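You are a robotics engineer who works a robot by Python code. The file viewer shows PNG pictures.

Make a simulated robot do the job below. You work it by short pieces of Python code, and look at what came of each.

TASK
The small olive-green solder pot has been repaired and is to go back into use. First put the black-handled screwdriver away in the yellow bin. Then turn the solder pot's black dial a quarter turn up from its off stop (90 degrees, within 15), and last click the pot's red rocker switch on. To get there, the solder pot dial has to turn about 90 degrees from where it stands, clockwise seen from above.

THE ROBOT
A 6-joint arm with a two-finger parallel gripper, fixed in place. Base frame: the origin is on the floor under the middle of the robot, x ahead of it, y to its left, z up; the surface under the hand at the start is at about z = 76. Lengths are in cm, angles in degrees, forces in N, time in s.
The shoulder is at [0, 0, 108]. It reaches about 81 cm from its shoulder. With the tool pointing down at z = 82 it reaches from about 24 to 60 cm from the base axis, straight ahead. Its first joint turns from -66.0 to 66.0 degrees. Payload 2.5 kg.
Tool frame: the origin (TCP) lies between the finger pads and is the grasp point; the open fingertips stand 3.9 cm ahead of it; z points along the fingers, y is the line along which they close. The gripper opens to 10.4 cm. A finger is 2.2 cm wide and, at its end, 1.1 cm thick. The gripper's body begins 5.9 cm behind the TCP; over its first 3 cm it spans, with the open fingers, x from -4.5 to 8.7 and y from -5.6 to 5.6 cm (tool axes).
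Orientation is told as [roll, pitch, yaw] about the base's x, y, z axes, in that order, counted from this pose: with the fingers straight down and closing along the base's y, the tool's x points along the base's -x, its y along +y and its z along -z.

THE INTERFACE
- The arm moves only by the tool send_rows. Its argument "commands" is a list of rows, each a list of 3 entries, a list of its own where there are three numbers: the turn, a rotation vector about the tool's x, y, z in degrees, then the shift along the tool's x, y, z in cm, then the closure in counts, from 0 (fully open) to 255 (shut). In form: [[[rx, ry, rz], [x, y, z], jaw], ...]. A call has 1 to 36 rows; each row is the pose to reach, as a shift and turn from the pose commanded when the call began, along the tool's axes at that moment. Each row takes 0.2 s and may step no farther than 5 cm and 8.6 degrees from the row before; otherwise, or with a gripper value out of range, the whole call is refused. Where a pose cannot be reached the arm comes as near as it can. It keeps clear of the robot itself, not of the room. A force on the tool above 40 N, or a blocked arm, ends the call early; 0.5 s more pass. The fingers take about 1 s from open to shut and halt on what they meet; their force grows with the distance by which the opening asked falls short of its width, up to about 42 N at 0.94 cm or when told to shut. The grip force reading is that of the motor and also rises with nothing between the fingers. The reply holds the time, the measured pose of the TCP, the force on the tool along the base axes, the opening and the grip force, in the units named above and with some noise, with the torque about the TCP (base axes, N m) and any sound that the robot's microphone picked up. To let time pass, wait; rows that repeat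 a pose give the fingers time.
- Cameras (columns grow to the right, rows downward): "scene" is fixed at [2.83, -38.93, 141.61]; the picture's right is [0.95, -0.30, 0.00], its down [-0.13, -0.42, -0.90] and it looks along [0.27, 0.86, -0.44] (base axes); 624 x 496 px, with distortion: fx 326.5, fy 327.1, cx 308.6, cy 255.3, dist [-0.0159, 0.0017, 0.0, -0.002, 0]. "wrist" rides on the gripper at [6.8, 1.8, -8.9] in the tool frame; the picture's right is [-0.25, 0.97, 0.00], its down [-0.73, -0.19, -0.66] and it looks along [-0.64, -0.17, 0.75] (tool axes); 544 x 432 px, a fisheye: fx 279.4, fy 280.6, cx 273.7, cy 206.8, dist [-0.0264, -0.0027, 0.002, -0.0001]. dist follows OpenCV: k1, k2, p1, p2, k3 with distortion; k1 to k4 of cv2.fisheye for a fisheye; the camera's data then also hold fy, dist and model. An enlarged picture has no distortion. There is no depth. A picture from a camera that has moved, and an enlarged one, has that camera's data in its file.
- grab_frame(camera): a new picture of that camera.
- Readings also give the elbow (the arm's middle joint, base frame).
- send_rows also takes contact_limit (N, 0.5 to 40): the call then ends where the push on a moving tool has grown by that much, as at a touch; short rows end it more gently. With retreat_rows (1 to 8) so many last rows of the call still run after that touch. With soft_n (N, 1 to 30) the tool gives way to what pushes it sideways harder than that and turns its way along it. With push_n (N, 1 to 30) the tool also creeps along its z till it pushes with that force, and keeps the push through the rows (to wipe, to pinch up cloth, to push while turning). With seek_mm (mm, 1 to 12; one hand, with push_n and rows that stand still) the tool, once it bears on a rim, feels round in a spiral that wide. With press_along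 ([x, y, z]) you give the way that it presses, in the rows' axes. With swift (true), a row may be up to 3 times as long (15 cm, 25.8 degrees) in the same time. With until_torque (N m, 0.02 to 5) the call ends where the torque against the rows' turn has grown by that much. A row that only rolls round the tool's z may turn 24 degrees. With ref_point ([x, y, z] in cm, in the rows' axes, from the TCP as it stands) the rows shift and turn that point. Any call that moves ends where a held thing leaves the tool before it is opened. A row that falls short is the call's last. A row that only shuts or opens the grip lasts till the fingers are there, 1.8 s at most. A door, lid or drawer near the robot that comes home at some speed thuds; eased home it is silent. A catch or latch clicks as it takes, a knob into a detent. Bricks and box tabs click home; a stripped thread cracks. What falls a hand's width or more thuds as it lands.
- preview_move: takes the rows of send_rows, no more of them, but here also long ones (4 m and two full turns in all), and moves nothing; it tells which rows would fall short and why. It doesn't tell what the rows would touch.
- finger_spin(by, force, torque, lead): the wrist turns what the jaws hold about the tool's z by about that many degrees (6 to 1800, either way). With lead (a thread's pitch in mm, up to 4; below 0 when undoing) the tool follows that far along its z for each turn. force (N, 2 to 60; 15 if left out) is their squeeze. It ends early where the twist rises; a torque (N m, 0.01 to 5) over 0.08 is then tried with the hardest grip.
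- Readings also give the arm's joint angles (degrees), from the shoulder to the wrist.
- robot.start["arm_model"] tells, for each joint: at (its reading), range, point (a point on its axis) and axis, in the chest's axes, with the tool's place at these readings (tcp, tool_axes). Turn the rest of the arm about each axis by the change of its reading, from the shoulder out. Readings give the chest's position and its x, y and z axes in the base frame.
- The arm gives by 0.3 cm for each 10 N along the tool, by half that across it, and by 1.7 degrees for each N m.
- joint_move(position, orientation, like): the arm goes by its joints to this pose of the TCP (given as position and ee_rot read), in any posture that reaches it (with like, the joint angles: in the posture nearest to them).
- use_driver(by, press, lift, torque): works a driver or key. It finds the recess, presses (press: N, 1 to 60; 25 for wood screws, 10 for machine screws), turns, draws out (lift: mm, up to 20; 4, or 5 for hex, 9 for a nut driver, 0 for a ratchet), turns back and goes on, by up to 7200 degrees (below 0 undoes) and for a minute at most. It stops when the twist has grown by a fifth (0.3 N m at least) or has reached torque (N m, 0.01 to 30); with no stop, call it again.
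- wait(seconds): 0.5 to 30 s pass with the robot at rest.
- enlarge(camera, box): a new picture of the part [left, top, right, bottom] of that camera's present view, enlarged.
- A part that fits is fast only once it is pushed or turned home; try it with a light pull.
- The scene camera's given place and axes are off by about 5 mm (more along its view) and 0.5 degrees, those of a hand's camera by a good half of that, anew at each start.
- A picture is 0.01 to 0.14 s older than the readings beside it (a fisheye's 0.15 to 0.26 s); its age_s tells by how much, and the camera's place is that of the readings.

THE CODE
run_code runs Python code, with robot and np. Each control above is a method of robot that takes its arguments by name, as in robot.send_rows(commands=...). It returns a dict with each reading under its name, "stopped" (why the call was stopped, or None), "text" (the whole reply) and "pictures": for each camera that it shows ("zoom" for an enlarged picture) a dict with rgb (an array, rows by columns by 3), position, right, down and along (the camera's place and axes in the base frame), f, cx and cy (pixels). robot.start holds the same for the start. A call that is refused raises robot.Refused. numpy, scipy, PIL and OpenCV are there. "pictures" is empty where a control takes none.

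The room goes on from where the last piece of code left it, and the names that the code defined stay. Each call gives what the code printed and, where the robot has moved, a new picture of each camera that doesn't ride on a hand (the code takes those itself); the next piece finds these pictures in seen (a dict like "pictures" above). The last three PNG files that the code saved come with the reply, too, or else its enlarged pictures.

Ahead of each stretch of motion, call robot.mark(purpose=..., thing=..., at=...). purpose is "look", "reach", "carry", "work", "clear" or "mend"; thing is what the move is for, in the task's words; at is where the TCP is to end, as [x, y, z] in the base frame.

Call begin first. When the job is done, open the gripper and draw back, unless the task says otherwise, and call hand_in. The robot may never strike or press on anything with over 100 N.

Request:
begin()

```text
The code runs in /workdir/runs/start0.
t: 0.0
position: [26.22, 32.95, 118.9]
ee_rot: [0.2, 0.0, -0.2]
wrist_force: [0.1, -0.4, 0.9]
wrist_torque: [-0.02, 0.03, 0.01]
width: 10.39
grasp_force: 0.1
joint angles: [-51.6, 22.2, 0.0, 68.8, -34.5, 108.0, 17.2]
elbow: [9.24, 11.97, 137.46]
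chest position: [-0.03, -0.06, 107.91]
chest axes: [[1.0, 0.0, 0.0], [0.0, 1.0, 0.0], [0.0, 0.0, 1.0]]
at 0 s; pictures: scene
```

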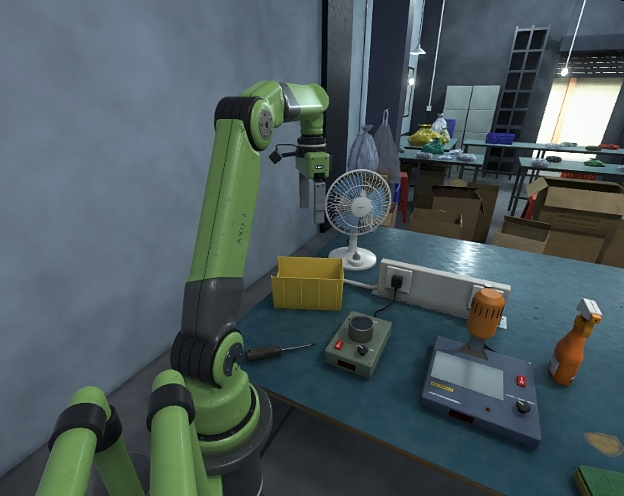

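```python
from PIL import Image
print(robot.start.keys())
print(robot.start['arm_model'])
print(robot.start['text'])
def save(p,name,scale=1):
    im=Image.fromarray(p['rgb'].astype(np.uint8))
    if scale!=1: im=im.resize((int(im.width*scale),int(im.height*scale)),Image.LANCZOS)
    im.save(name)
def info(p): return {k:v for k,v in p.items() if k!='rgb'}
r=robot.grab_frame(camera='wrist'); w0=r['pictures']['wrist']; save(w0,'w0.png',2); print(info(w0))
r=robot.enlarge(camera='scene',box=[230,240,410,390]); z0=r['pictures']['zoom']; save(z0,'z0.png'); print(info(z0), z0['rgb'].shape)
r=robot.enlarge(camera='scene',box=[315,300,405,385]); z1=r['pictures']['zoom']; save(z1,'z1.png'); print(info(z1))
s0=robot.start['pictures']['scene']; print(info(s0))
```

```text
dict_keys(['stopped', 'text', 't', 'position', 'ee_rot', 'wrist_force', 'wrist_torque', 'width', 'grasp_force', 'joint angles', 'elbow', 'chest position', 'chest axes', 'pictures', 'arm_model'])
{'at': [-51.56, 22.18, 0.0, 68.84, -34.47, 107.99, 17.19], 'range': [[-64.0, 64.0], [-84.0, 118.0], [0.0, 0.0], [2.0, 147.0], [-164.0, 164.0], [-164.0, 164.0], [-172.0, 172.0]], 'point': [[0.0, 0.0, -11.5], [0.0, 0.0, 0.0], [2.32, 2.93, 9.17], [9.32, 11.74, 29.53], [14.72, 18.55, 32.11], [26.13, 32.93, 31.78], [26.13, 32.93, 25.38]], 'axis': [[0.0, 0.0, -1.0], [-0.7833, 0.6217, 0.0], [0.0, 0.0, 0.0], [-0.7833, 0.6217, 0.0], [0.6216, 0.7831, -0.0178], [-0.2537, 0.8287, -0.4989], [-0.0004, 0.0014, -1.0]], 'slides': [False, False, False, False, False, False, False], 'tcp': [26.12, 32.95, 10.93], 'tool_axes': [[-1.0, 0.003, 0.0004], [0.003, 1.0, 0.0014], [-0.0004, 0.0014, -1.0]]}
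t: 0.0
position: [26.22, 32.95, 118.9]
ee_rot: [0.2, 0.0, -0.2]
wrist_force: [0.1, -0.4, 0.9]
wrist_torque: [-0.02, 0.03, 0.01]
width: 10.39
grasp_force: 0.1
joint angles: [-51.6, 22.2, 0.0, 68.8, -34.5, 108.0, 17.2]
elbow: [9.24, 11.97, 137.46]
chest position: [-0.03, -0.06, 107.91]
chest axes: [[1.0, 0.0, 0.0], [0.0, 1.0, 0.0], [0.0, 0.0, 1.0]]
{'position': array([ 19.21,  34.72, 127.84]), 'right': array([0.2551, 0.9669, 0.0022]), 'down': array([ 0.7287, -0.1937,  0.6569]), 'along': array([ 0.6356, -0.166 , -0.754 ]), 'f': 279.4, 'cx': 273.7, 'cy': 206.8, 'fy': 280.6, 'dist': array([-0.0264, -0.0027,  0.002 , -0.0001]), 'model': 'fisheye', 'age_s': 0.196}
{'position': array([  2.83, -38.93, 141.61]), 'right': array([ 0.9546, -0.2978,  0.    ]), 'down': array([-0.1317, -0.4222, -0.8969]), 'along': array([ 0.2671,  0.8562, -0.4423]), 'f': 1077.1, 'cx': 273.2, 'cy': 50.4, 'age_s': 0.046} (497, 624, 3)
{'position': array([  2.83, -38.93, 141.61]), 'right': array([ 0.9546, -0.2978,  0.    ]), 'down': array([-0.1317, -0.4222, -0.8969]), 'along': array([ 0.2671,  0.8562, -0.4423]), 'f': 1897.6, 'cx': 11.2, 'cy': -259.7, 'age_s': 0.046}
{'position': array([  2.83, -38.93, 141.61]), 'right': array([ 0.9546, -0.2978,  0.    ]), 'down': array([-0.1317, -0.4222, -0.8969]), 'along': array([ 0.2671,  0.8562, -0.4423]), 'f': 326.5, 'cx': 308.6, 'cy': 255.3, 'fy': 327.1, 'dist': array([-0.0159,  0.0017,  0.    , -0.002 ,  0.    ]), 'model': 'radial', 'age_s': 0.046}
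at 0 s; pictures: w0.png, z0.png, z1.png
```

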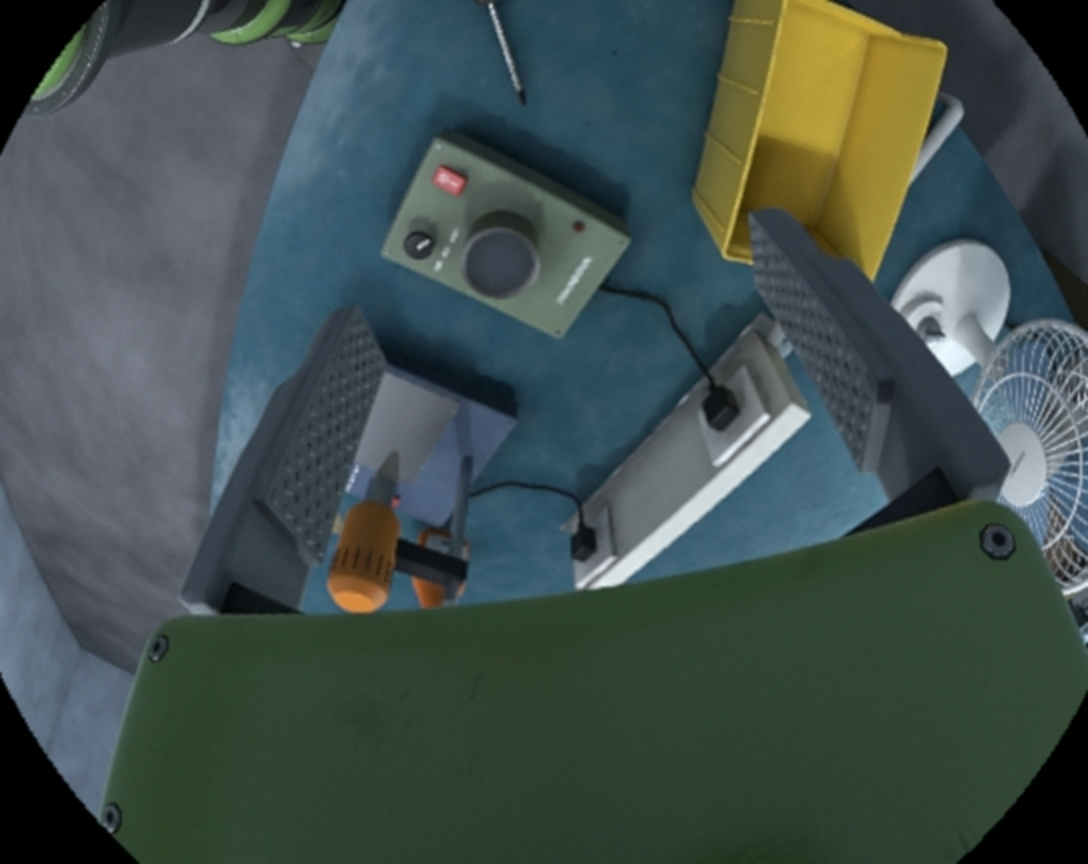

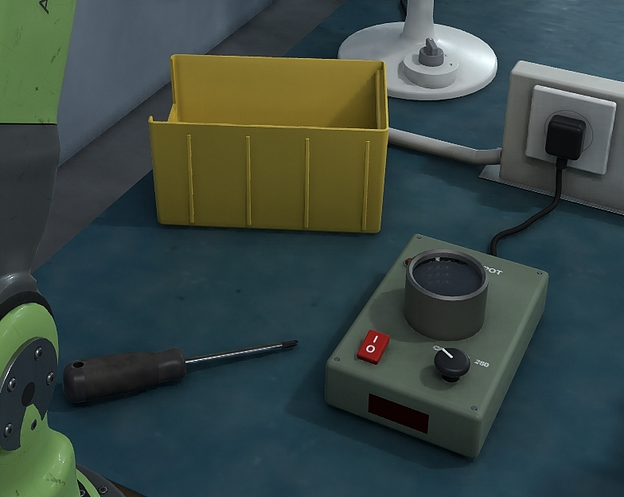

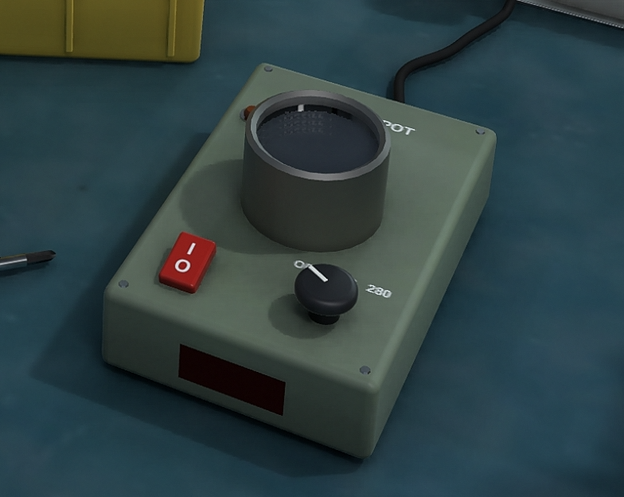

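```python
import cv2
from scipy.spatial.transform import Rotation as Rot
def ray(p,u,v):
    fx=p['f']; fy=p.get('fy',fx)
    K=np.array([[fx,0,p['cx']],[0,fy,p['cy']],[0,0,1.]])
    pt=np.array([[[u,v]]],float)
    if p.get('model')=='fisheye': xy=cv2.fisheye.undistortPoints(pt,K,np.array(p['dist'],float))[0,0]
    elif p.get('model')=='radial': xy=cv2.undistortPoints(pt,K,np.array(p['dist'],float))[0,0]
    else: xy=np.array([(u-p['cx'])/fx,(v-p['cy'])/fy])
    d=xy[0]*np.array(p['right'])+xy[1]*np.array(p['down'])+np.array(p['along'])
    return np.array(p['position'],float),d/np.linalg.norm(d)
def onz(p,u,v,z):
    o,d=ray(p,u,v); return o+d*(z-o[2])/d[2]
def proj(p,X):
    X=np.atleast_2d(np.array(X,float))-p['position']
    c=np.stack([X@p['right'],X@p['down'],X@p['along']],1)
    fx=p['f']; fy=p.get('fy',fx)
    K=np.array([[fx,0,p['cx']],[0,fy,p['cy']],[0,0,1.]])
    if p.get('model')=='fisheye': return cv2.fisheye.projectPoints(c[None],np.zeros(3),np.zeros(3),K,np.array(p['dist'],float))[0][0]
    if p.get('model')=='radial': return cv2.projectPoints(c,np.zeros(3),np.zeros(3),K,np.array(p['dist'],float))[0][:,0]
    return np.stack([fx*c[:,0]/c[:,2]+p['cx'],fy*c[:,1]/c[:,2]+p['cy']],1)
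def tri(*obs):
    A=np.zeros((3,3));b=np.zeros(3);R=[]
    for p,u,v in obs:
        o,d=ray(p,u,v);M=np.eye(3)-np.outer(d,d);A+=M;b+=M@o;R.append((o,M))
    X=np.linalg.solve(A,b)
    return X.round(2),[round(float(np.linalg.norm(M@(X-o))),2) for o,M in R]
def zoom(cam,box,name=None,scale=1):
    z=robot.enlarge(camera=cam,box=box)['pictures']['zoom']
    if name: save(z,name,scale)
    return z
np.set_printoptions(precision=2,suppress=True)
wz0=zoom('wrist',[180,50,325,180],'wz0.png',1.5)
wz1=zoom('wrist',[330,0,490,150],'wz1.png',1.5)
z2=zoom('scene',[238,325,328,375],'z2.png',1.5)
print(wz0['rgb'].shape,wz1['rgb'].shape,z2['rgb'].shape)
```

```text
(544, 544, 3) (544, 544, 3) (497, 624, 3)
at 0 s; pictures: wz0.png, wz1.png, z2.png
```

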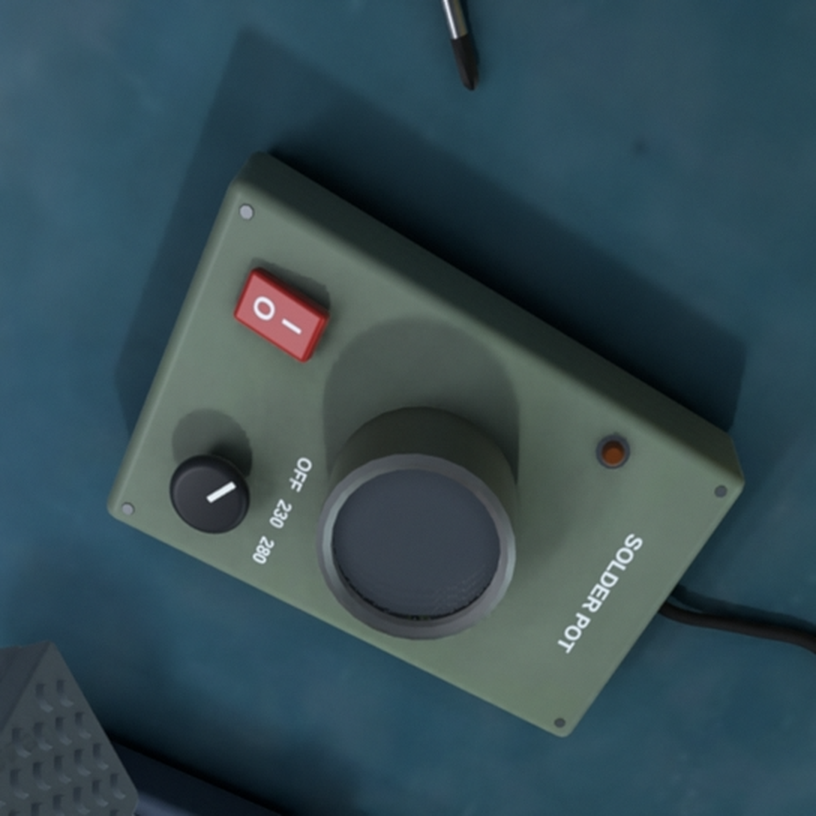

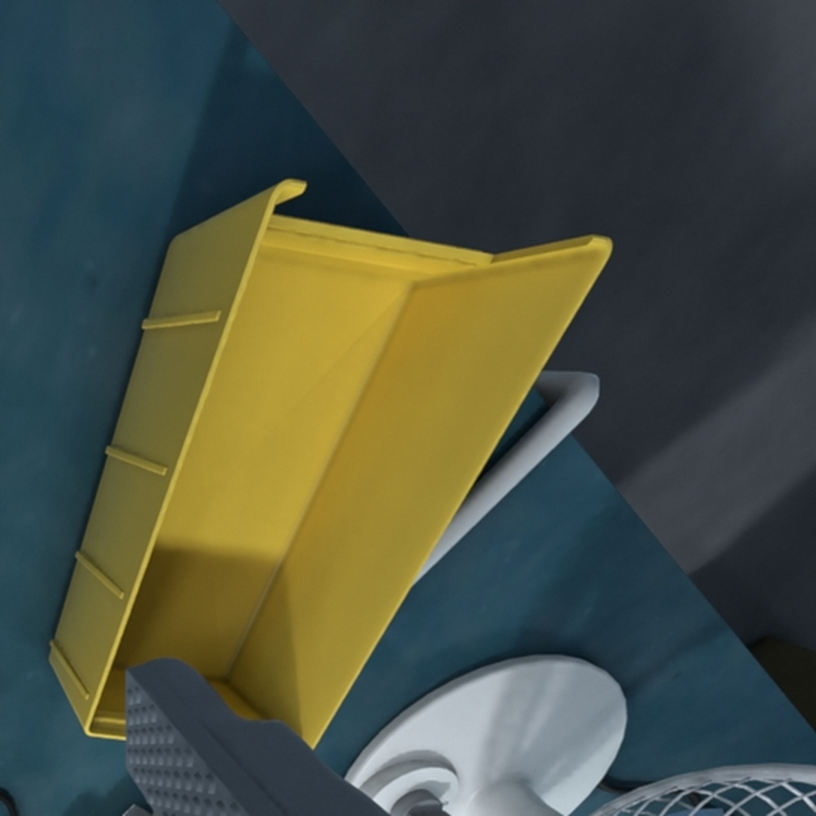

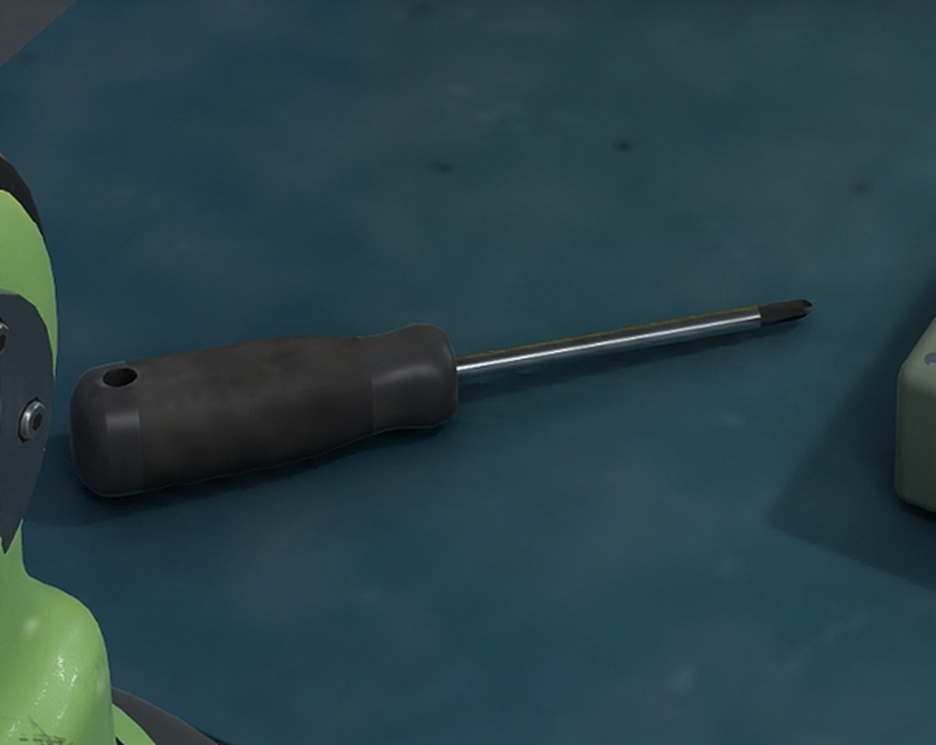

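```python
def S(p,U,V,s=1.5): return (p,(U+.5)/s-.5,(V+.5)/s-.5)
pts={
'screw FL':((z1,123,284),S(wz0,246,212)),
'screw FR':((z1,365,370),S(wz0,127,509)),
'screw BL':((z1,268,69),S(wz0,721,491)),
'screw BR':((z1,480,131),S(wz0,560,722)),
'O':((z1,183,266),S(wz0,264,308)),
'I':((z1,192,248),S(wz0,291,327)),
'ptr in':((z1,326,280),S(wz0,208,499)),
'ptr out':((z1,308,265),S(wz0,234,485)),
'pot c':((z1,317,134),S(wz0,416,545)),
'tip':(S(z2,812,307),S(wz0,472,89)),
'tipband':(S(z2,761,317),S(wz0,460,37)),
'spot':(S(z2,861,188),S(wz0,640,147)),
'bin near-left top':((z0,150,119),S(wz1,283,182)),
'bin far-left top':((z0,173,56),S(wz1,609,240)),
'bin near-right top':((z0,387,130),S(wz1,87,734)),
'bin near-left bot':((z0,159,224),S(wz1,172,239)),
'rib1 top':((z0,189,135),S(wz1,219,316)),
'rib1 bot':((z0,192,224),S(wz1,144,324)),
'rib2 top':((z0,248,137),S(wz1,166,471)),
'rib3 top':((z0,308,139),S(wz1,123,595)),
'rib4 top':((z0,368,141),S(wz1,87,697)),
}
P={}
for k,o in pts.items():
    X,e=tri(*o);P[k]=X;print(k,X,e)
for n,(u,v) in dict(butt=(72,430),neck=(458,369),tip=(812,307)).items():
    print(n,onz(*S(z2,u,v),77.5),onz(*S(z2,u,v),76.5))
print(onz(z0,384,62,P['bin near-right top'][2]))
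```

```text
screw FL [27.56 23.18 81.1 ] [0.01, 0.01]
screw FR [35.65 15.1  81.09] [0.01, 0.01]
screw BL [40.56 36.21 81.14] [0.05, 0.05]
screw BR [48.66 28.17 81.11] [0.07, 0.07]
O [30.28 22.78 81.76] [0.02, 0.02]
I [30.99 23.48 82.04] [0.03, 0.03]
ptr in [35.4  18.79 82.99] [0.04, 0.04]
ptr out [35.1  19.89 83.02] [0.01, 0.01]
pot c [38.02 25.72 85.2 ] [0.13, 0.13]
tip [26.84 30.71 76.69] [0.01, 0.01]
tipband [25.36 30.75 76.69] [0.01, 0.01]
spot [30.03 35.72 76.16] [0.03, 0.03]
bin near-left top [18.54 52.05 89.  ] [0.04, 0.04]
bin far-left top [23.72 65.32 88.78] [0.1, 0.1]
bin near-right top [40.16 43.81 88.57] [0.03, 0.03]
bin near-left bot [18.93 52.2  76.36] [0.02, 0.02]
rib1 top [22.07 50.6  87.37] [0.02, 0.02]
rib1 bot [22.06 50.67 76.74] [0.0, 0.0]
rib2 top [27.48 48.51 87.37] [0.04, 0.04]
rib3 top [32.92 46.37 87.37] [0.08, 0.08]
rib4 top [38.33 44.17 87.43] [0.07, 0.07]
butt [ 6.44 31.17 77.5 ] [ 6.5  32.26 76.5 ]
neck [16.67 30.37 77.5 ] [16.89 31.46 76.5 ]
tip [26.56 29.85 77.5 ] [26.93 30.92 76.5 ]
[45.53 57.42 88.57]
at 0 s; pictures: none, as the robot has not moved
```

```python
z3=zoom('scene',[255,130,355,230],'z3.png',1.5)
z4=zoom('scene',[264,248,354,318],'z4.png',1.5)
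wz2=zoom('wrist',[180,0,300,60],'wz2.png',1.5)
```

```text
at 0 s; pictures: z3.png, z4.png, wz2.png
```

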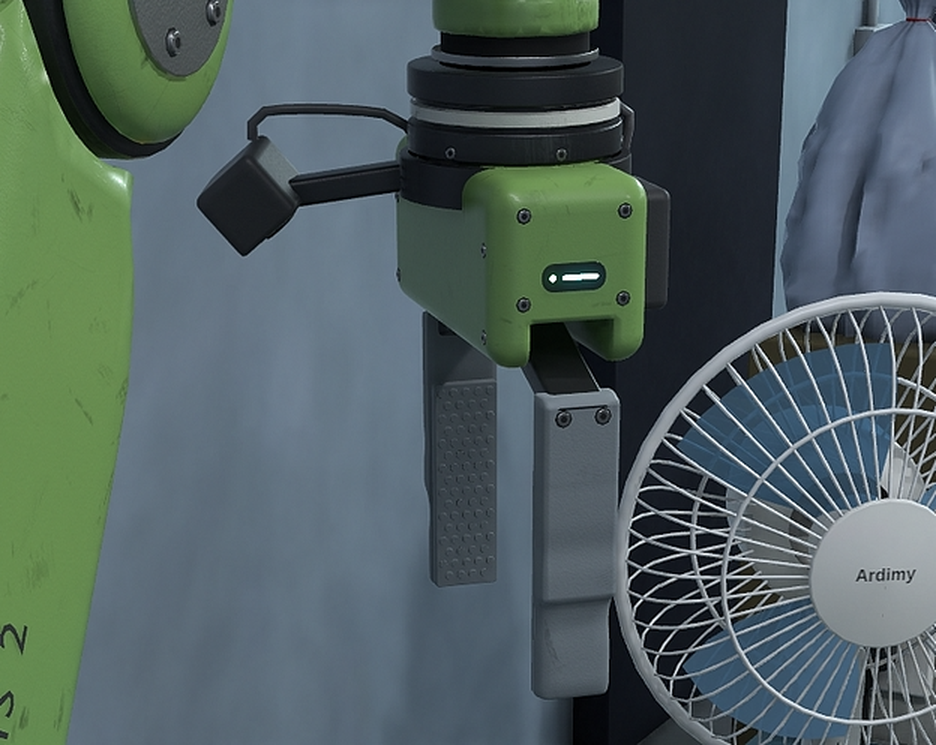

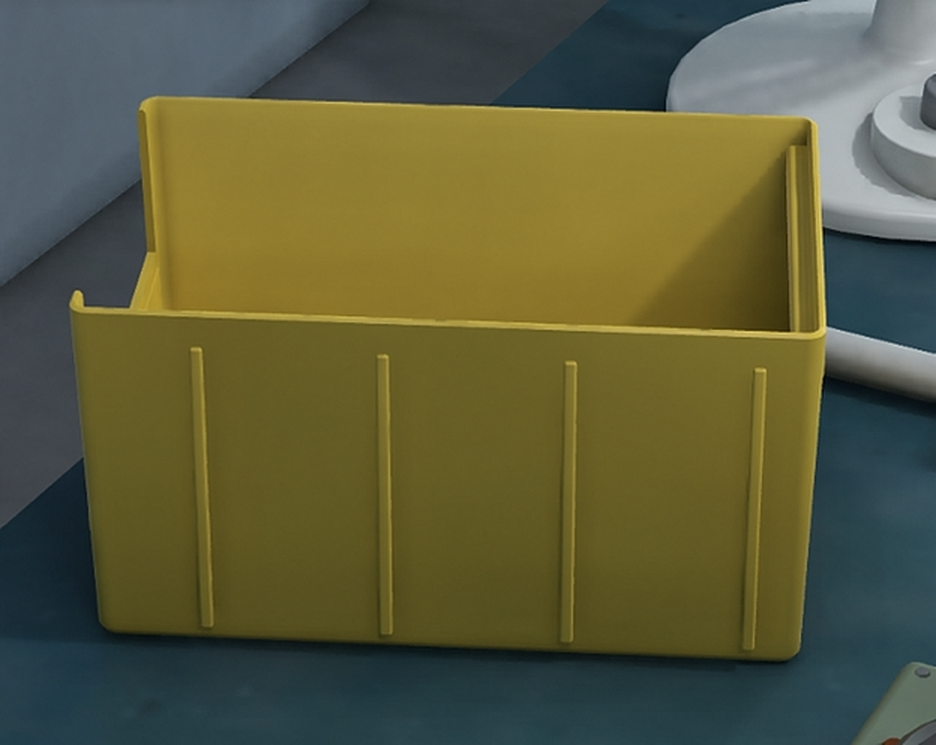

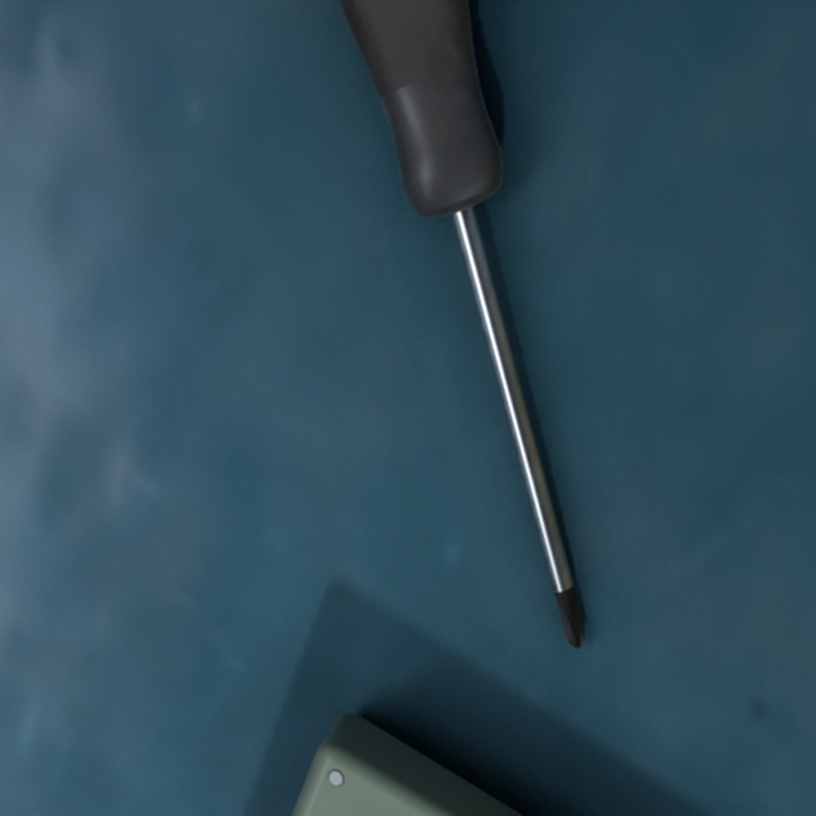

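```python
z5=zoom('scene',[266,250,296,290],'z5.png',1.5)
z6=zoom('scene',[325,250,355,290],'z6.png',1.5)
wz3=zoom('wrist',[370,0,480,40],'wz3.png',1.5)
print('neck',tri(S(z2,458,368),S(wz2,464,211)))
print('tip',tri(S(z2,812,307),S(wz2,577,647)))
print('band',tri(S(z2,761,317),S(wz2,565,591)))
print('grip edge',tri(S(z2,368,385),S(wz2,429,80)))
```

```text
neck (array([16.7 , 30.66, 77.28]), [0.03, 0.03])
tip (array([26.83, 30.68, 76.72]), [0.01, 0.01])
band (array([25.36, 30.74, 76.7 ]), [0.01, 0.01])
grip edge (array([14.23, 30.63, 77.38]), [0.02, 0.02])
at 0 s; pictures: z5.png, z6.png, wz3.png
```

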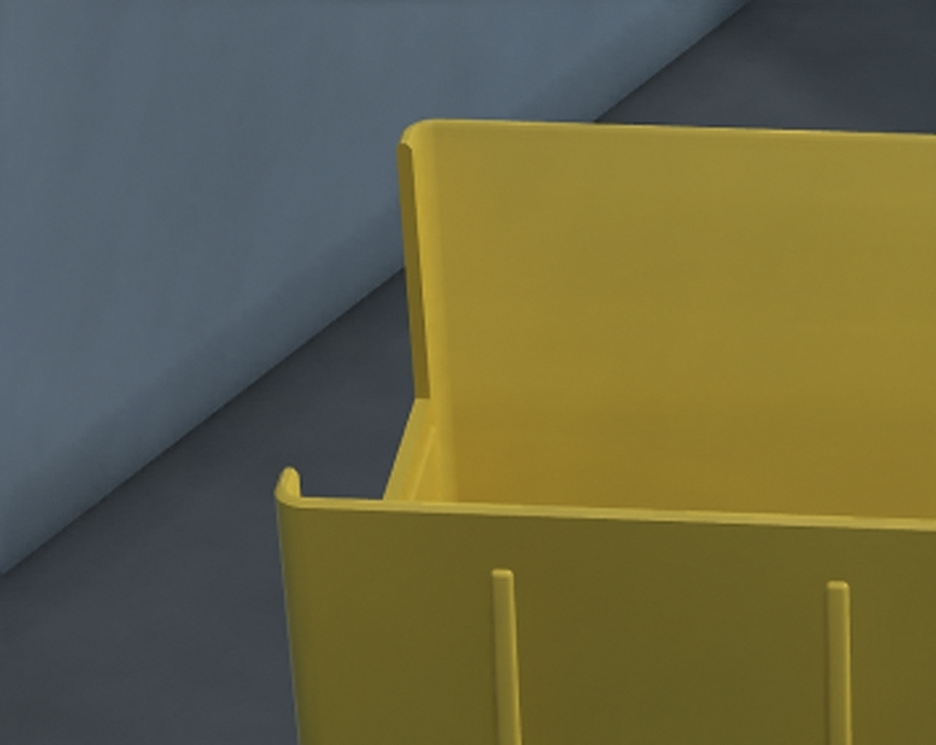

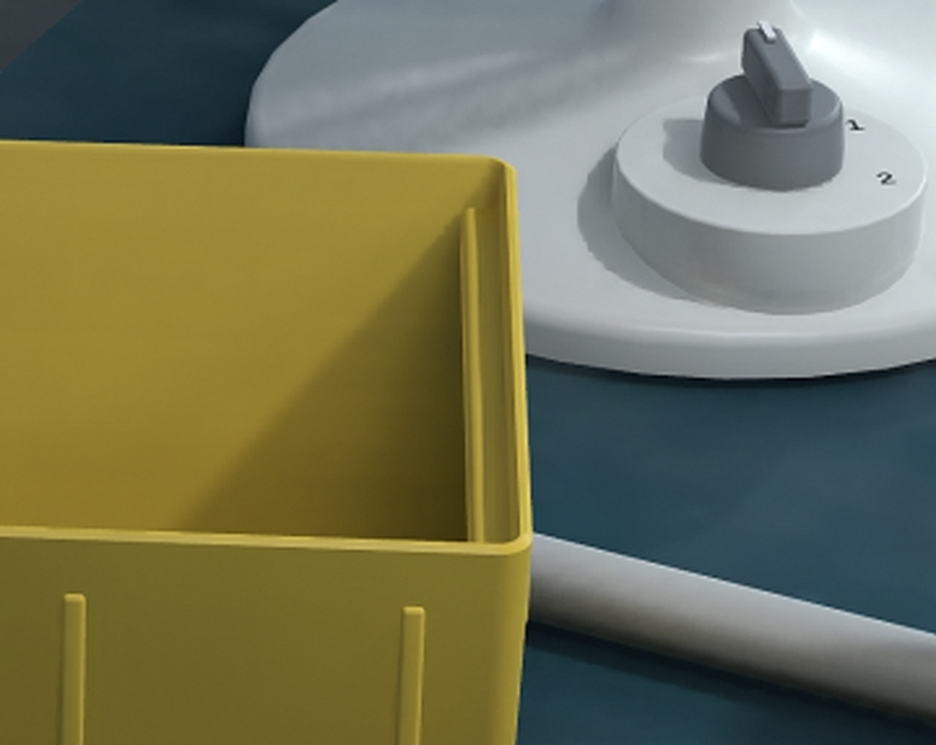

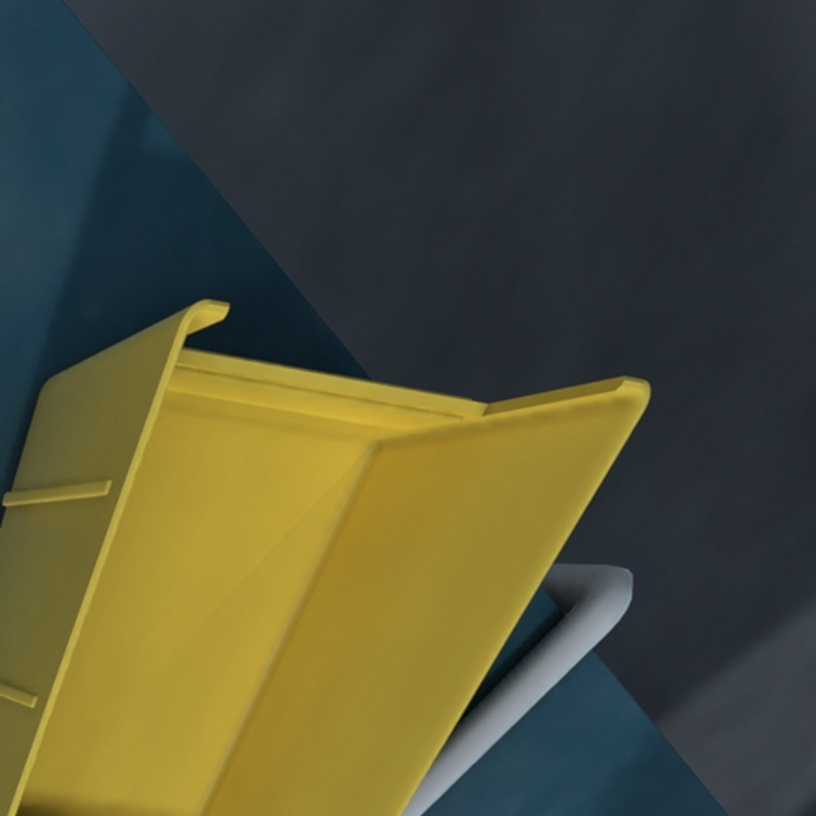

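```python
d=P['rib4 top']-P['rib1 top']; ang=np.degrees(np.arctan2(d[1],d[0])); print(ang)
ang=-21.4
ea=np.array([np.cos(np.radians(ang)),np.sin(np.radians(ang)),0]); eb=np.array([-ea[1],ea[0],0]); ez=np.array([0,0,1.])
B=np.stack([ea,eb,ez])
def ab(X): return B@np.array(X)
for n,o in {'far notch bottom out':(S(z5,415,400),S(wz3,485,403)),'far notch top':(S(z5,399,145),S(wz3,625,377)),'near notch top':(S(z5,290,468),S(wz3,228,308))}.items():
    X,e=tri(*o);print(n,ab(X),e)
for k in P:
    if 'bin' in k or 'rib' in k: print(k,ab(P[k]))
zr=88.8
for n,o in {'nl outer':S(z5,276,492),'near rim out':S(z5,600,517),'near rim in':S(z5,600,508),'far rim':S(z5,600,125),'nr outer':S(z6,531,540),'nr inner':S(z6,519,535),'fr outer':S(z6,514,170),'fr inner':S(z6,504,170),'near rim out':S(z6,300,547),'far rim':S(z6,300,152)}.items():
    print(n,ab(onz(*o,zr)))
print('ledge',ab(onz(*S(z6,462,212),87.5)),ab(onz(*S(z6,468,530),87.5)))
print('floor far-left corner',ab(onz(*S(wz3,375,443),76.4)),ab(onz(*S(wz3,170,412),76.4)),'far right',ab(onz(*S(wz1,226,678),76.4)))
print('bottom near',ab(onz(*S(z4,102,628),76.1)),ab(onz(*S(z4,800,655),76.1)))
print('front wall top inner',ab(onz(*S(wz3,330,390),82.6)),ab(onz(*S(wz3,330,375),82.6)))
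# arm model
am=robot.start['arm_model']; ch=np.array(robot.start['chest position'])
q0=np.array(am['at']); rng=np.array(am['range'])
def fk(q,links=False):
    R=np.eye(3);t=np.zeros(3);L=[]
    for i in range(7):
        a=np.array(am['axis'][i]);p=np.array(am['point'][i])
        L.append(R@p+t+ch)
        if not a.any(): continue
        Ri=Rot.from_rotvec(a/np.linalg.norm(a)*np.radians(q[i]-q0[i])).as_matrix()
        t=t+R@(p-Ri@p);R=R@Ri
    X=R@np.array(am['tcp'])+t+ch; T=R@np.array(am['tool_axes']).T
    return (X,T,L) if links else (X,T)
R0=np.diag([-1.,1,-1])
def rpy2R(e): return Rot.from_euler('xyz',e,degrees=True).as_matrix()@R0
def R2rpy(R): return Rot.from_matrix(R@R0.T).as_euler('xyz',degrees=True)
from scipy.optimize import least_squares
idx=[0,1,3,4,5,6]
def ik(X,R,qi):
    def f(x):
        q=np.zeros(7);q[idx]=x;Y,T=fk(q)
        return np.r_[Y-X,20*Rot.from_matrix(T@R.T).as_rotvec()]
    s=least_squares(f,np.clip(np.array(qi)[idx],rng[idx,0]+.01,rng[idx,1]-.01),bounds=(rng[idx,0],rng[idx,1]))
    q=np.zeros(7);q[idx]=s.x;return q,np.linalg.norm(s.fun)
for pitch in (0,5,8,10,12,15):
    R=rpy2R([0,pitch,0]);X=np.array([12,30.65,77.6])-2.7*R[:,2]
    print(pitch,R[:,2],X,ik(X,R,q0))
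```

```text
-21.576267926150386
far notch bottom out [-1.76 68.6  83.29] [0.02, 0.02]
far notch top [-1.86 68.66 88.86] [0.03, 0.03]
near notch top [-1.81 56.24 88.8 ] [0.02, 0.02]
bin near-left top [-1.73 55.23 89.  ]
bin far-left top [-1.75 69.47 88.78]
bin near-right top [21.41 55.44 88.57]
bin near-left bot [-1.42 55.51 76.36]
rib1 top [ 2.09 55.16 87.37]
rib1 bot [ 2.05 55.23 76.74]
rib2 top [ 7.89 55.19 87.37]
rib3 top [13.73 55.18 87.37]
rib4 top [19.57 55.11 87.43]
nl outer [-1.88 55.38 88.8 ]
near rim out [17.58 54.85 88.8 ]
near rim in [ 3.78 55.23 88.8 ]
far rim [17.44 69.85 88.8 ]
nr outer [21.52 55.37 88.8 ]
nr inner [21.32 55.52 88.8 ]
fr outer [21.54 69.38 88.8 ]
fr inner [21.35 69.36 88.8 ]
ledge [20.61 70.07 87.5 ] [20.54 57.86 87.5 ]
floor far-left corner [-1.31 69.53 76.4 ] [-1.19 60.83 76.4 ] far right [20.73 69.59 76.4 ]
bottom near [-1.6  56.08 76.1 ] [21.32 56.21 76.1 ]
front wall top inner [-1.56 63.47 82.6 ] [-1.9  63.25 82.6 ]
0 [ 0.  0. -1.] [12.   30.65 80.3 ] (array([-64.  ,  48.94,   0.  , 123.64,  24.75,   9.63,  34.67]), np.float64(1.8334040578502004))
5 [-0.09  0.   -1.  ] [12.24 30.65 80.29] (array([-64.  ,  49.49,   0.  , 121.54,  23.41,  14.45,  33.8 ]), np.float64(0.5567161141253362))
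8 [-0.14  0.   -0.99] [12.38 30.65 80.27] (array([-63.5 ,  49.94,   0.  , 120.24,  24.01,  17.55,  31.28]), np.float64(3.059290353099968e-12))
10 [-0.17  0.   -0.98] [12.47 30.65 80.26] (array([-62.3 ,  50.35,   0.  , 119.31,  25.91,  20.11,  27.06]), np.float64(1.9370881571718828e-10))
12 [-0.21  0.   -0.98] [12.56 30.65 80.24] (array([-61.13,  50.82,   0.  , 118.34,  27.07,  22.73,  23.59]), np.float64(3.230587296789508e-14))
15 [-0.26  0.   -0.97] [12.7  30.65 80.21] (array([-59.45,  51.63,   0.  , 116.8 ,  27.86,  26.73,  19.35]), np.float64(8.926625791943322e-14))
at 0 s; pictures: none, as the robot has not moved
```

```python
def Rz(a): return Rot.from_euler('z',a,degrees=True).as_matrix()
def Rx(a): return Rot.from_euler('x',a,degrees=True).as_matrix()
def Ry(a): return Rot.from_euler('y',a,degrees=True).as_matrix()
def binpose(a,b,z,roll,pitch=10,dyaw=0,dp=0,off=2.6):
    R=Rz(ang+dyaw)@Ry(dp)@Rx(roll)@Ry(pitch)@R0
    G=B.T@np.array([a,b,z]); return G-off*R[:,2],R
body=np.array([[x,y,z] for x in np.linspace(-4.5,2.5,8) for y in (-5.6,5.6) for z in np.linspace(-5.9,-12,14)])
for b in (62.5,63,63.5,64,64.5,65):
    for roll in (8,10,12,14,16,18):
        X,R=binpose(5.15,b,78.0,roll)
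        q,e=ik(X,R,[-63,80,0,30,0,60,0])
        W=(body@R.T+X)@B.T; lo=W[W[:,2]<89.0]
        if e<0.01: print(b,roll,X,q,round(e,2),'clear near',round(lo[:,1].min()-55.5,2),'far',round(69.4-lo[:,1].max(),2))
```

```text
62.5 10 [27.86 55.73 80.52] [-59.64  85.2    0.    25.98  -6.88  71.95  54.65] 0.0 clear near -0.63 far 2.7
62.5 12 [27.83 55.65 80.5 ] [-59.52  81.62   0.    34.47  -2.81  63.85  55.08] 0.0 clear near -1.05 far 3.0
62.5 14 [27.79 55.57 80.48] [-59.4   79.15   0.    40.61   0.78  57.39  54.87] 0.0 clear near -1.51 far 3.3
62.5 16 [27.76 55.49 80.46] [-59.27  77.21   0.    45.64   4.31  51.71  54.16] 0.0 clear near -1.97 far 3.61
62.5 18 [27.73 55.41 80.44] [-59.14  75.62   0.    49.97   8.    46.54  52.95] 0.0 clear near -2.46 far 3.92
63 10 [28.04 56.2  80.52] [-59.72  89.95   0.    15.29 -10.01  79.1   53.69] 0.0 clear near -0.13 far 2.2
63 12 [28.01 56.12 80.5 ] [-59.6   83.84   0.    29.41  -4.37  67.18  54.94] 0.0 clear near -0.55 far 2.5
63 14 [27.98 56.04 80.48] [-59.48  80.82   0.    36.74  -0.51  59.9   54.97] 0.0 clear near -1.01 far 2.8
63 16 [27.95 55.96 80.46] [-59.35  78.6    0.    42.38   3.11  53.81  54.44] 0.0 clear near -1.47 far 3.11
63 18 [27.91 55.88 80.44] [-59.23  76.83   0.    47.09   6.8   48.37  53.39] 0.0 clear near -1.96 far 3.42
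63.5 12 [28.19 56.58 80.5 ] [-59.67  86.94   0.    22.37  -6.48  71.83  54.57] 0.0 clear near -0.05 far 2.0
63.5 14 [28.16 56.5  80.48] [-59.55  82.79   0.    32.21  -1.96  62.86  54.99] 0.0 clear near -0.51 far 2.3
63.5 16 [28.13 56.42 80.46] [-59.43  80.16   0.    38.75   1.83  56.15  54.66] 0.0 clear near -0.97 far 2.61
63.5 18 [28.1  56.34 80.44] [-59.31  78.16   0.    43.97   5.55  50.35  53.79] 0.0 clear near -1.46 far 2.92
64 14 [28.34 56.97 80.48] [-59.63  85.31   0.    26.46  -3.75  66.62  54.87] 0.0 clear near -0.01 far 1.8
64 16 [28.31 56.89 80.46] [-59.51  81.95   0.    34.6    0.42  58.83  54.82] 0.0 clear near -0.47 far 2.11
64 18 [28.28 56.81 80.44] [-59.39  79.62   0.    40.53   4.25  52.55  54.14] 0.0 clear near -0.96 far 2.42
64.5 14 [28.52 57.43 80.48] [-59.7   89.65   0.    16.68  -6.68  73.05  54.35] 0.0 clear near 0.49 far 1.3
64.5 16 [28.49 57.35 80.46] [-59.59  84.14   0.    29.57  -1.22  62.09  54.89] 0.0 clear near 0.03 far 1.61
64.5 18 [28.46 57.27 80.44] [-59.47  81.29   0.    36.66   2.84  55.02  54.43] 0.0 clear near -0.46 far 1.92
65 16 [28.67 57.82 80.46] [-59.66  87.2    0.    22.63  -3.38  66.6   54.78] 0.0 clear near 0.53 far 1.11
65 18 [28.64 57.74 80.44] [-59.55  83.26   0.    32.12   1.27  57.94  54.66] 0.0 clear near 0.04 far 1.42
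at 0 s; pictures: none, as the robot has not moved
```

```python
from scipy.spatial.transform import Slerp
from scipy.interpolate import CubicSpline, PchipInterpolator
cmd={'X':np.array([26.17,32.93,118.9]),'R':rpy2R([0.1,0,-0.15]),'j':0}
def mkrows(poses):
    X0,Rc=cmd['X'],cmd['R']
    return [[Rot.from_matrix(Rc.T@R).as_rotvec(degrees=True).round(3).tolist(),(Rc.T@(X-X0)).round(3).tolist(),int(round(j))] for X,R,j in poses]
def path(wps,v=4.0,w=7.0,n=None):
    # smooth path through waypoints (X,R,jaw), eased at both ends
    W=[(cmd['X'],cmd['R'],cmd['j'])]+[(np.array(X,float),R,j) for X,R,j in wps]
    ds=[max(np.linalg.norm(b[0]-a[0])/v,np.degrees(Rot.from_matrix(a[1].T@b[1]).magnitude())/w,1e-3) for a,b in zip(W,W[1:])]
    s=np.r_[0,np.cumsum(ds)]
    if n is None: n=max(2,int(np.ceil(s[-1]*1.5)))
    fx=PchipInterpolator(s,np.array([a[0] for a in W]))
    fr=PchipInterpolator(s,np.array([Rot.from_matrix(W[0][1].T@a[1]).as_rotvec() for a in W]))
    t=np.arange(1,n+1)/n; u=(3*t**2-2*t**3)*s[-1]
    return [(fx(x),W[0][1]@Rot.from_rotvec(fr(x)).as_matrix(),np.interp(x,s,[a[2] for a in W])) for x in u]
def show(r):
    print({k:r[k] for k in ('stopped','t','position','ee_rot','wrist_force','wrist_torque','width','grasp_force','joint angles') if k in r})
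def run(poses,**kw):
    global last
    r=robot.send_rows(commands=mkrows(poses),**kw); last=r
    if r['stopped'] or 'soft_n' in kw or 'push_n' in kw:
        cmd.update(X=np.array(r['position'],float),R=rpy2R(r['ee_rot']),j=poses[-1][2])
    else: cmd.update(X=np.array(poses[-1][0]),R=poses[-1][1],j=poses[-1][2])
    print(r['text']); print('cmd',cmd['X'],R2rpy(cmd['R'])); return r
def prev(poses): print(robot.preview_move(commands=mkrows(poses))['text'])
Rg=rpy2R([0,10,0]); G=np.array([12.0,30.65,77.55])
Xpre=G-9.5*Rg[:,2]
ps=path([(Xpre,Rg,120)])
print(len(ps),Xpre); prev(ps); prev(path([(G-2.7*Rg[:,2],Rg,120)]))
```

```text
13 [13.65 30.65 86.91]
every row is in reach
every row is in reach
at 0 s; pictures: scene
```

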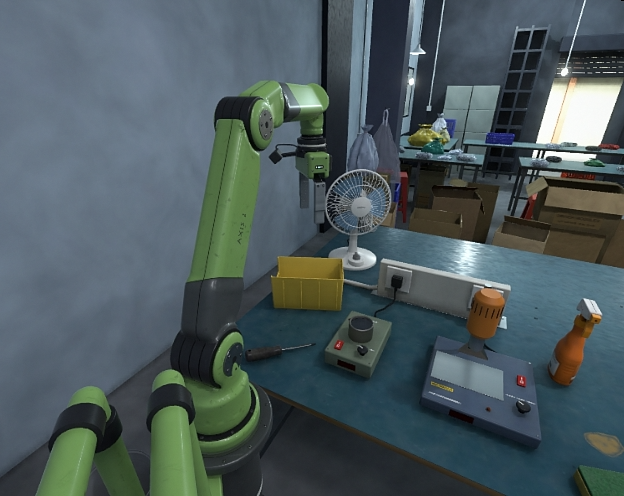

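```python
robot.mark(purpose='reach',thing='black-handled screwdriver',at=(G-2.7*Rg[:,2]).round(1).tolist())
r=run(ps)
w1=robot.grab_frame(camera='wrist')['pictures']['wrist']; save(w1,'w1.png',2)
z7=zoom('scene',[220,270,340,380],'z7.png',1.5)
```

```text
t: 3.1
position: [13.47, 30.56, 86.87]
ee_rot: [-0.1, 10.0, -0.2]
wrist_force: [0.0, -0.7, 0.0]
wrist_torque: [-0.01, 0.05, 0.01]
width: 5.51
grasp_force: 0.1
joint angles: [-60.7, 39.5, 0.0, 120.0, 11.6, 31.1, 35.1]
elbow: [11.51, 20.09, 131.72]
joints allow a turn about the tool's z of: [130.0, -200.0]
chest position: [-0.03, -0.06, 107.91]
chest axes: [[1.0, 0.0, 0.0], [0.0, 1.0, 0.0], [0.0, 0.0, 1.0]]
cmd [13.65 30.65 86.91] [-0. 10.  0.]
at 3 s; pictures: scene, w1.png, z7.png
```

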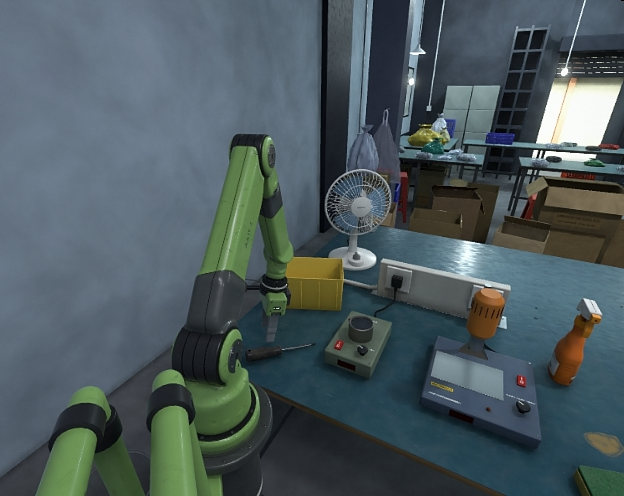

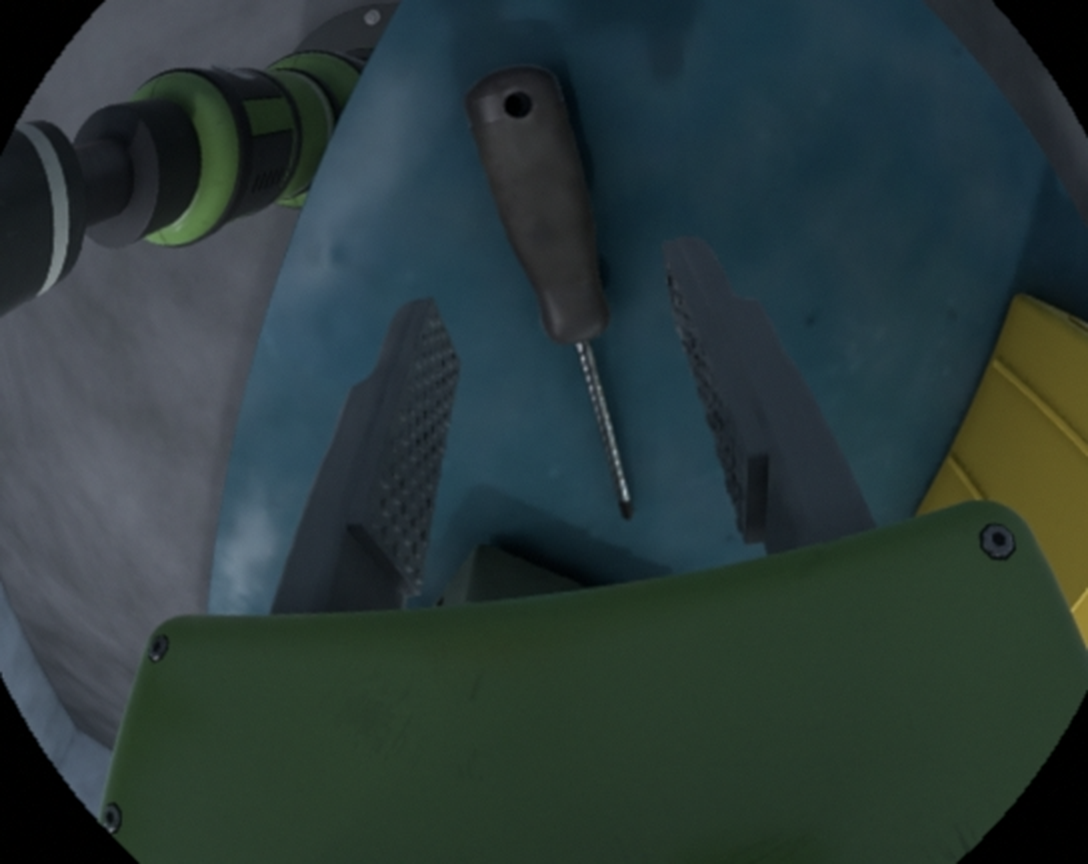

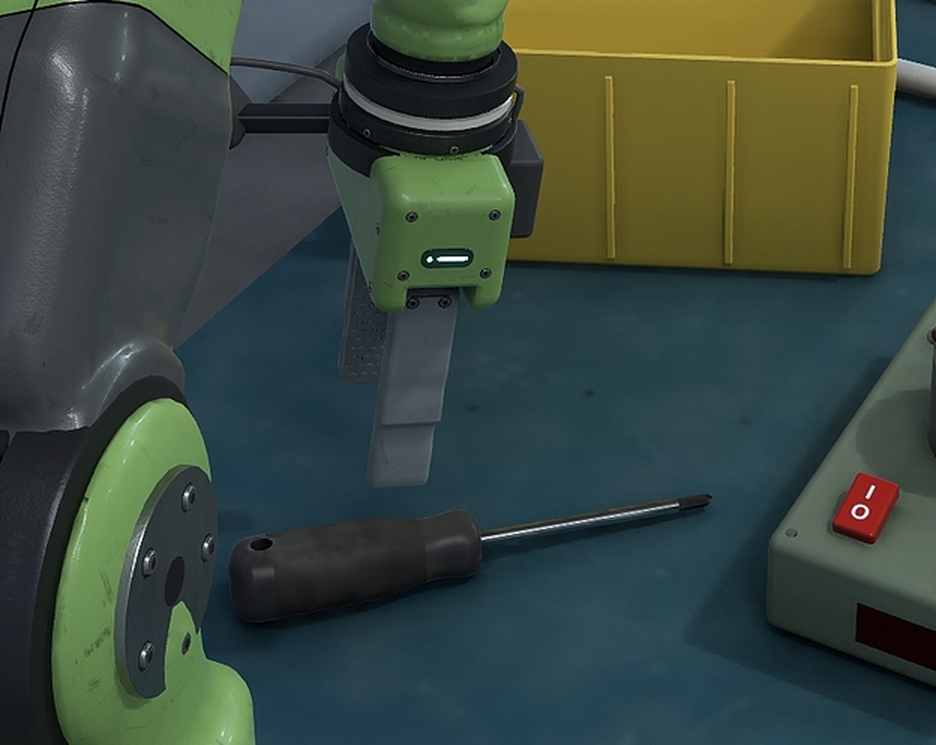

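```python
def tool(X,r): return rpy2R(r['ee_rot']).T@(np.array(X)-np.array(r['position']))
def onplane(p,u,v,n,c):
    o,d=ray(p,u,v); return o+d*(c-o@n)/(d@n)
def ontool(o,r,ax,val):
    R=rpy2R(r['ee_rot']);X=np.array(r['position']);return tool(onplane(*o,R[:,ax],X@R[:,ax]+val),r)
st=robot.start
print('open tip L',ontool(S(w0,358,306,2),st,1,-5.2),ontool(S(w0,387,362,2),st,1,-5.2))
print('now tip L',ontool(S(w1,433,298,2),r,1,-2.75),ontool(S(w1,461,358,2),r,1,-2.75))
print('tip R via x',ontool(S(w0,750,213,2),st,0,1.1),ontool(S(w1,665,242,2),r,0,1.1))
print('scene tips',ontool(S(z7,370,486),r,1,-3.85),ontool(S(z7,427,484),r,1,-3.85),ontool(S(z7,340,381),r,1,2.75))
print('scene tips open',ontool(S(z3,535,697),st,1,-6.3),ontool(S(z3,607,694),st,1,-6.3),ontool(S(z3,438,586),st,1,5.2))
print('body',ontool(S(z7,378,310),r,1,-5.6),ontool(S(z7,497,306),r,1,-5.6),ontool(S(z3,497,365),st,1,-5.6),ontool(S(z3,643,358),st,1,-5.6))
print('hole',tri(S(z7,261,545),S(w1,517,104,2)))
print('tip',tri(S(z7,712,498),S(w1,628,519,2),S(wz2,577,647)))
print('neck',tri(S(z7,481,541),S(w1,582,343,2),S(wz2,464,211)))
for u,v in ((468,105),(565,95),(490,190),(588,180),(510,243),(597,235),(540,300),(601,280),(510,67)):
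    print(onz(*S(w1,u,v,2),77.6))
```

```text
open tip L [ 1.2  -5.2   4.06] [-0.83 -5.2   4.11]
now tip L [ 0.75 -2.75  3.34] [-1.32 -2.75  3.51]
tip R via x [1.1  5.68 4.47] [1.1  3.14 2.73]
scene tips [ 1.3  -3.85  2.49] [-0.92 -3.85  2.57] [1.32 2.75 2.52]
scene tips open [ 1.6  -6.3   3.39] [-0.72 -6.3   3.55] [1.37 5.2  3.55]
body [ 2.41 -5.6  -6.77] [-1.96 -5.6  -6.76] [ 2.61 -5.6  -6.59] [-1.85 -5.6  -6.49]
hole (array([ 7.83, 30.77, 79.26]), [0.07, 0.07])
tip (array([26.82, 30.68, 76.75]), [0.02, 0.02, 0.0])
neck (array([16.79, 30.6 , 77.36]), [0.17, 0.25, 0.13])
[ 7.4  29.02 77.6 ]
[ 7.95 32.22 77.6 ]
[10.53 28.9  77.6 ]
[11.03 32.24 77.6 ]
[12.57 29.05 77.6 ]
[13.02 32.09 77.6 ]
[14.92 29.52 77.6 ]
[14.69 31.85 77.6 ]
[ 6.51 30.73 77.6 ]
at 3 s; pictures: none, as the robot has not moved
```

```python
def toolcam(p,r):
    R=rpy2R(r['ee_rot']);q=dict(p);q['position']=tool(p['position'],r)
    for k in('right','down','along'): q[k]=R.T@p[k]
    return q
g=robot.grab_frame(camera='wrist'); print(g.keys())
tc=toolcam(w0,st); print(info(tc)); print(info(toolcam(w1,r)))
a=np.concatenate([w0['rgb'][90:320,80:520],np.clip(w1['rgb'][90:320,80:520]*1.4,0,255)],0)
Image.fromarray(np.clip(a*1.5,0,255).astype(np.uint8)).resize((1320,1380),Image.BICUBIC).save('cmp.png')
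z8=zoom('scene',[250,290,310,350],'z8.png',1.5)
```

```text
dict_keys(['stopped', 'text', 'taken', 'pictures'])
{'position': array([ 7.02,  1.78, -8.93]), 'right': array([-0.25,  0.97,  0.  ]), 'down': array([-0.73, -0.19, -0.66]), 'along': array([-0.64, -0.17,  0.75]), 'f': 279.4, 'cx': 273.7, 'cy': 206.8, 'fy': 280.6, 'dist': array([-0.03, -0.  ,  0.  , -0.  ]), 'model': 'fisheye', 'age_s': 0.196}
{'position': array([ 6.64,  1.84, -9.  ]), 'right': array([-0.25,  0.97,  0.  ]), 'down': array([-0.73, -0.19, -0.66]), 'along': array([-0.64, -0.17,  0.75]), 'f': 279.4, 'cx': 273.7, 'cy': 206.8, 'fy': 280.6, 'dist': array([-0.03, -0.  ,  0.  , -0.  ]), 'model': 'fisheye', 'age_s': 0.207}
at 3 s; pictures: cmp.png, z8.png
```

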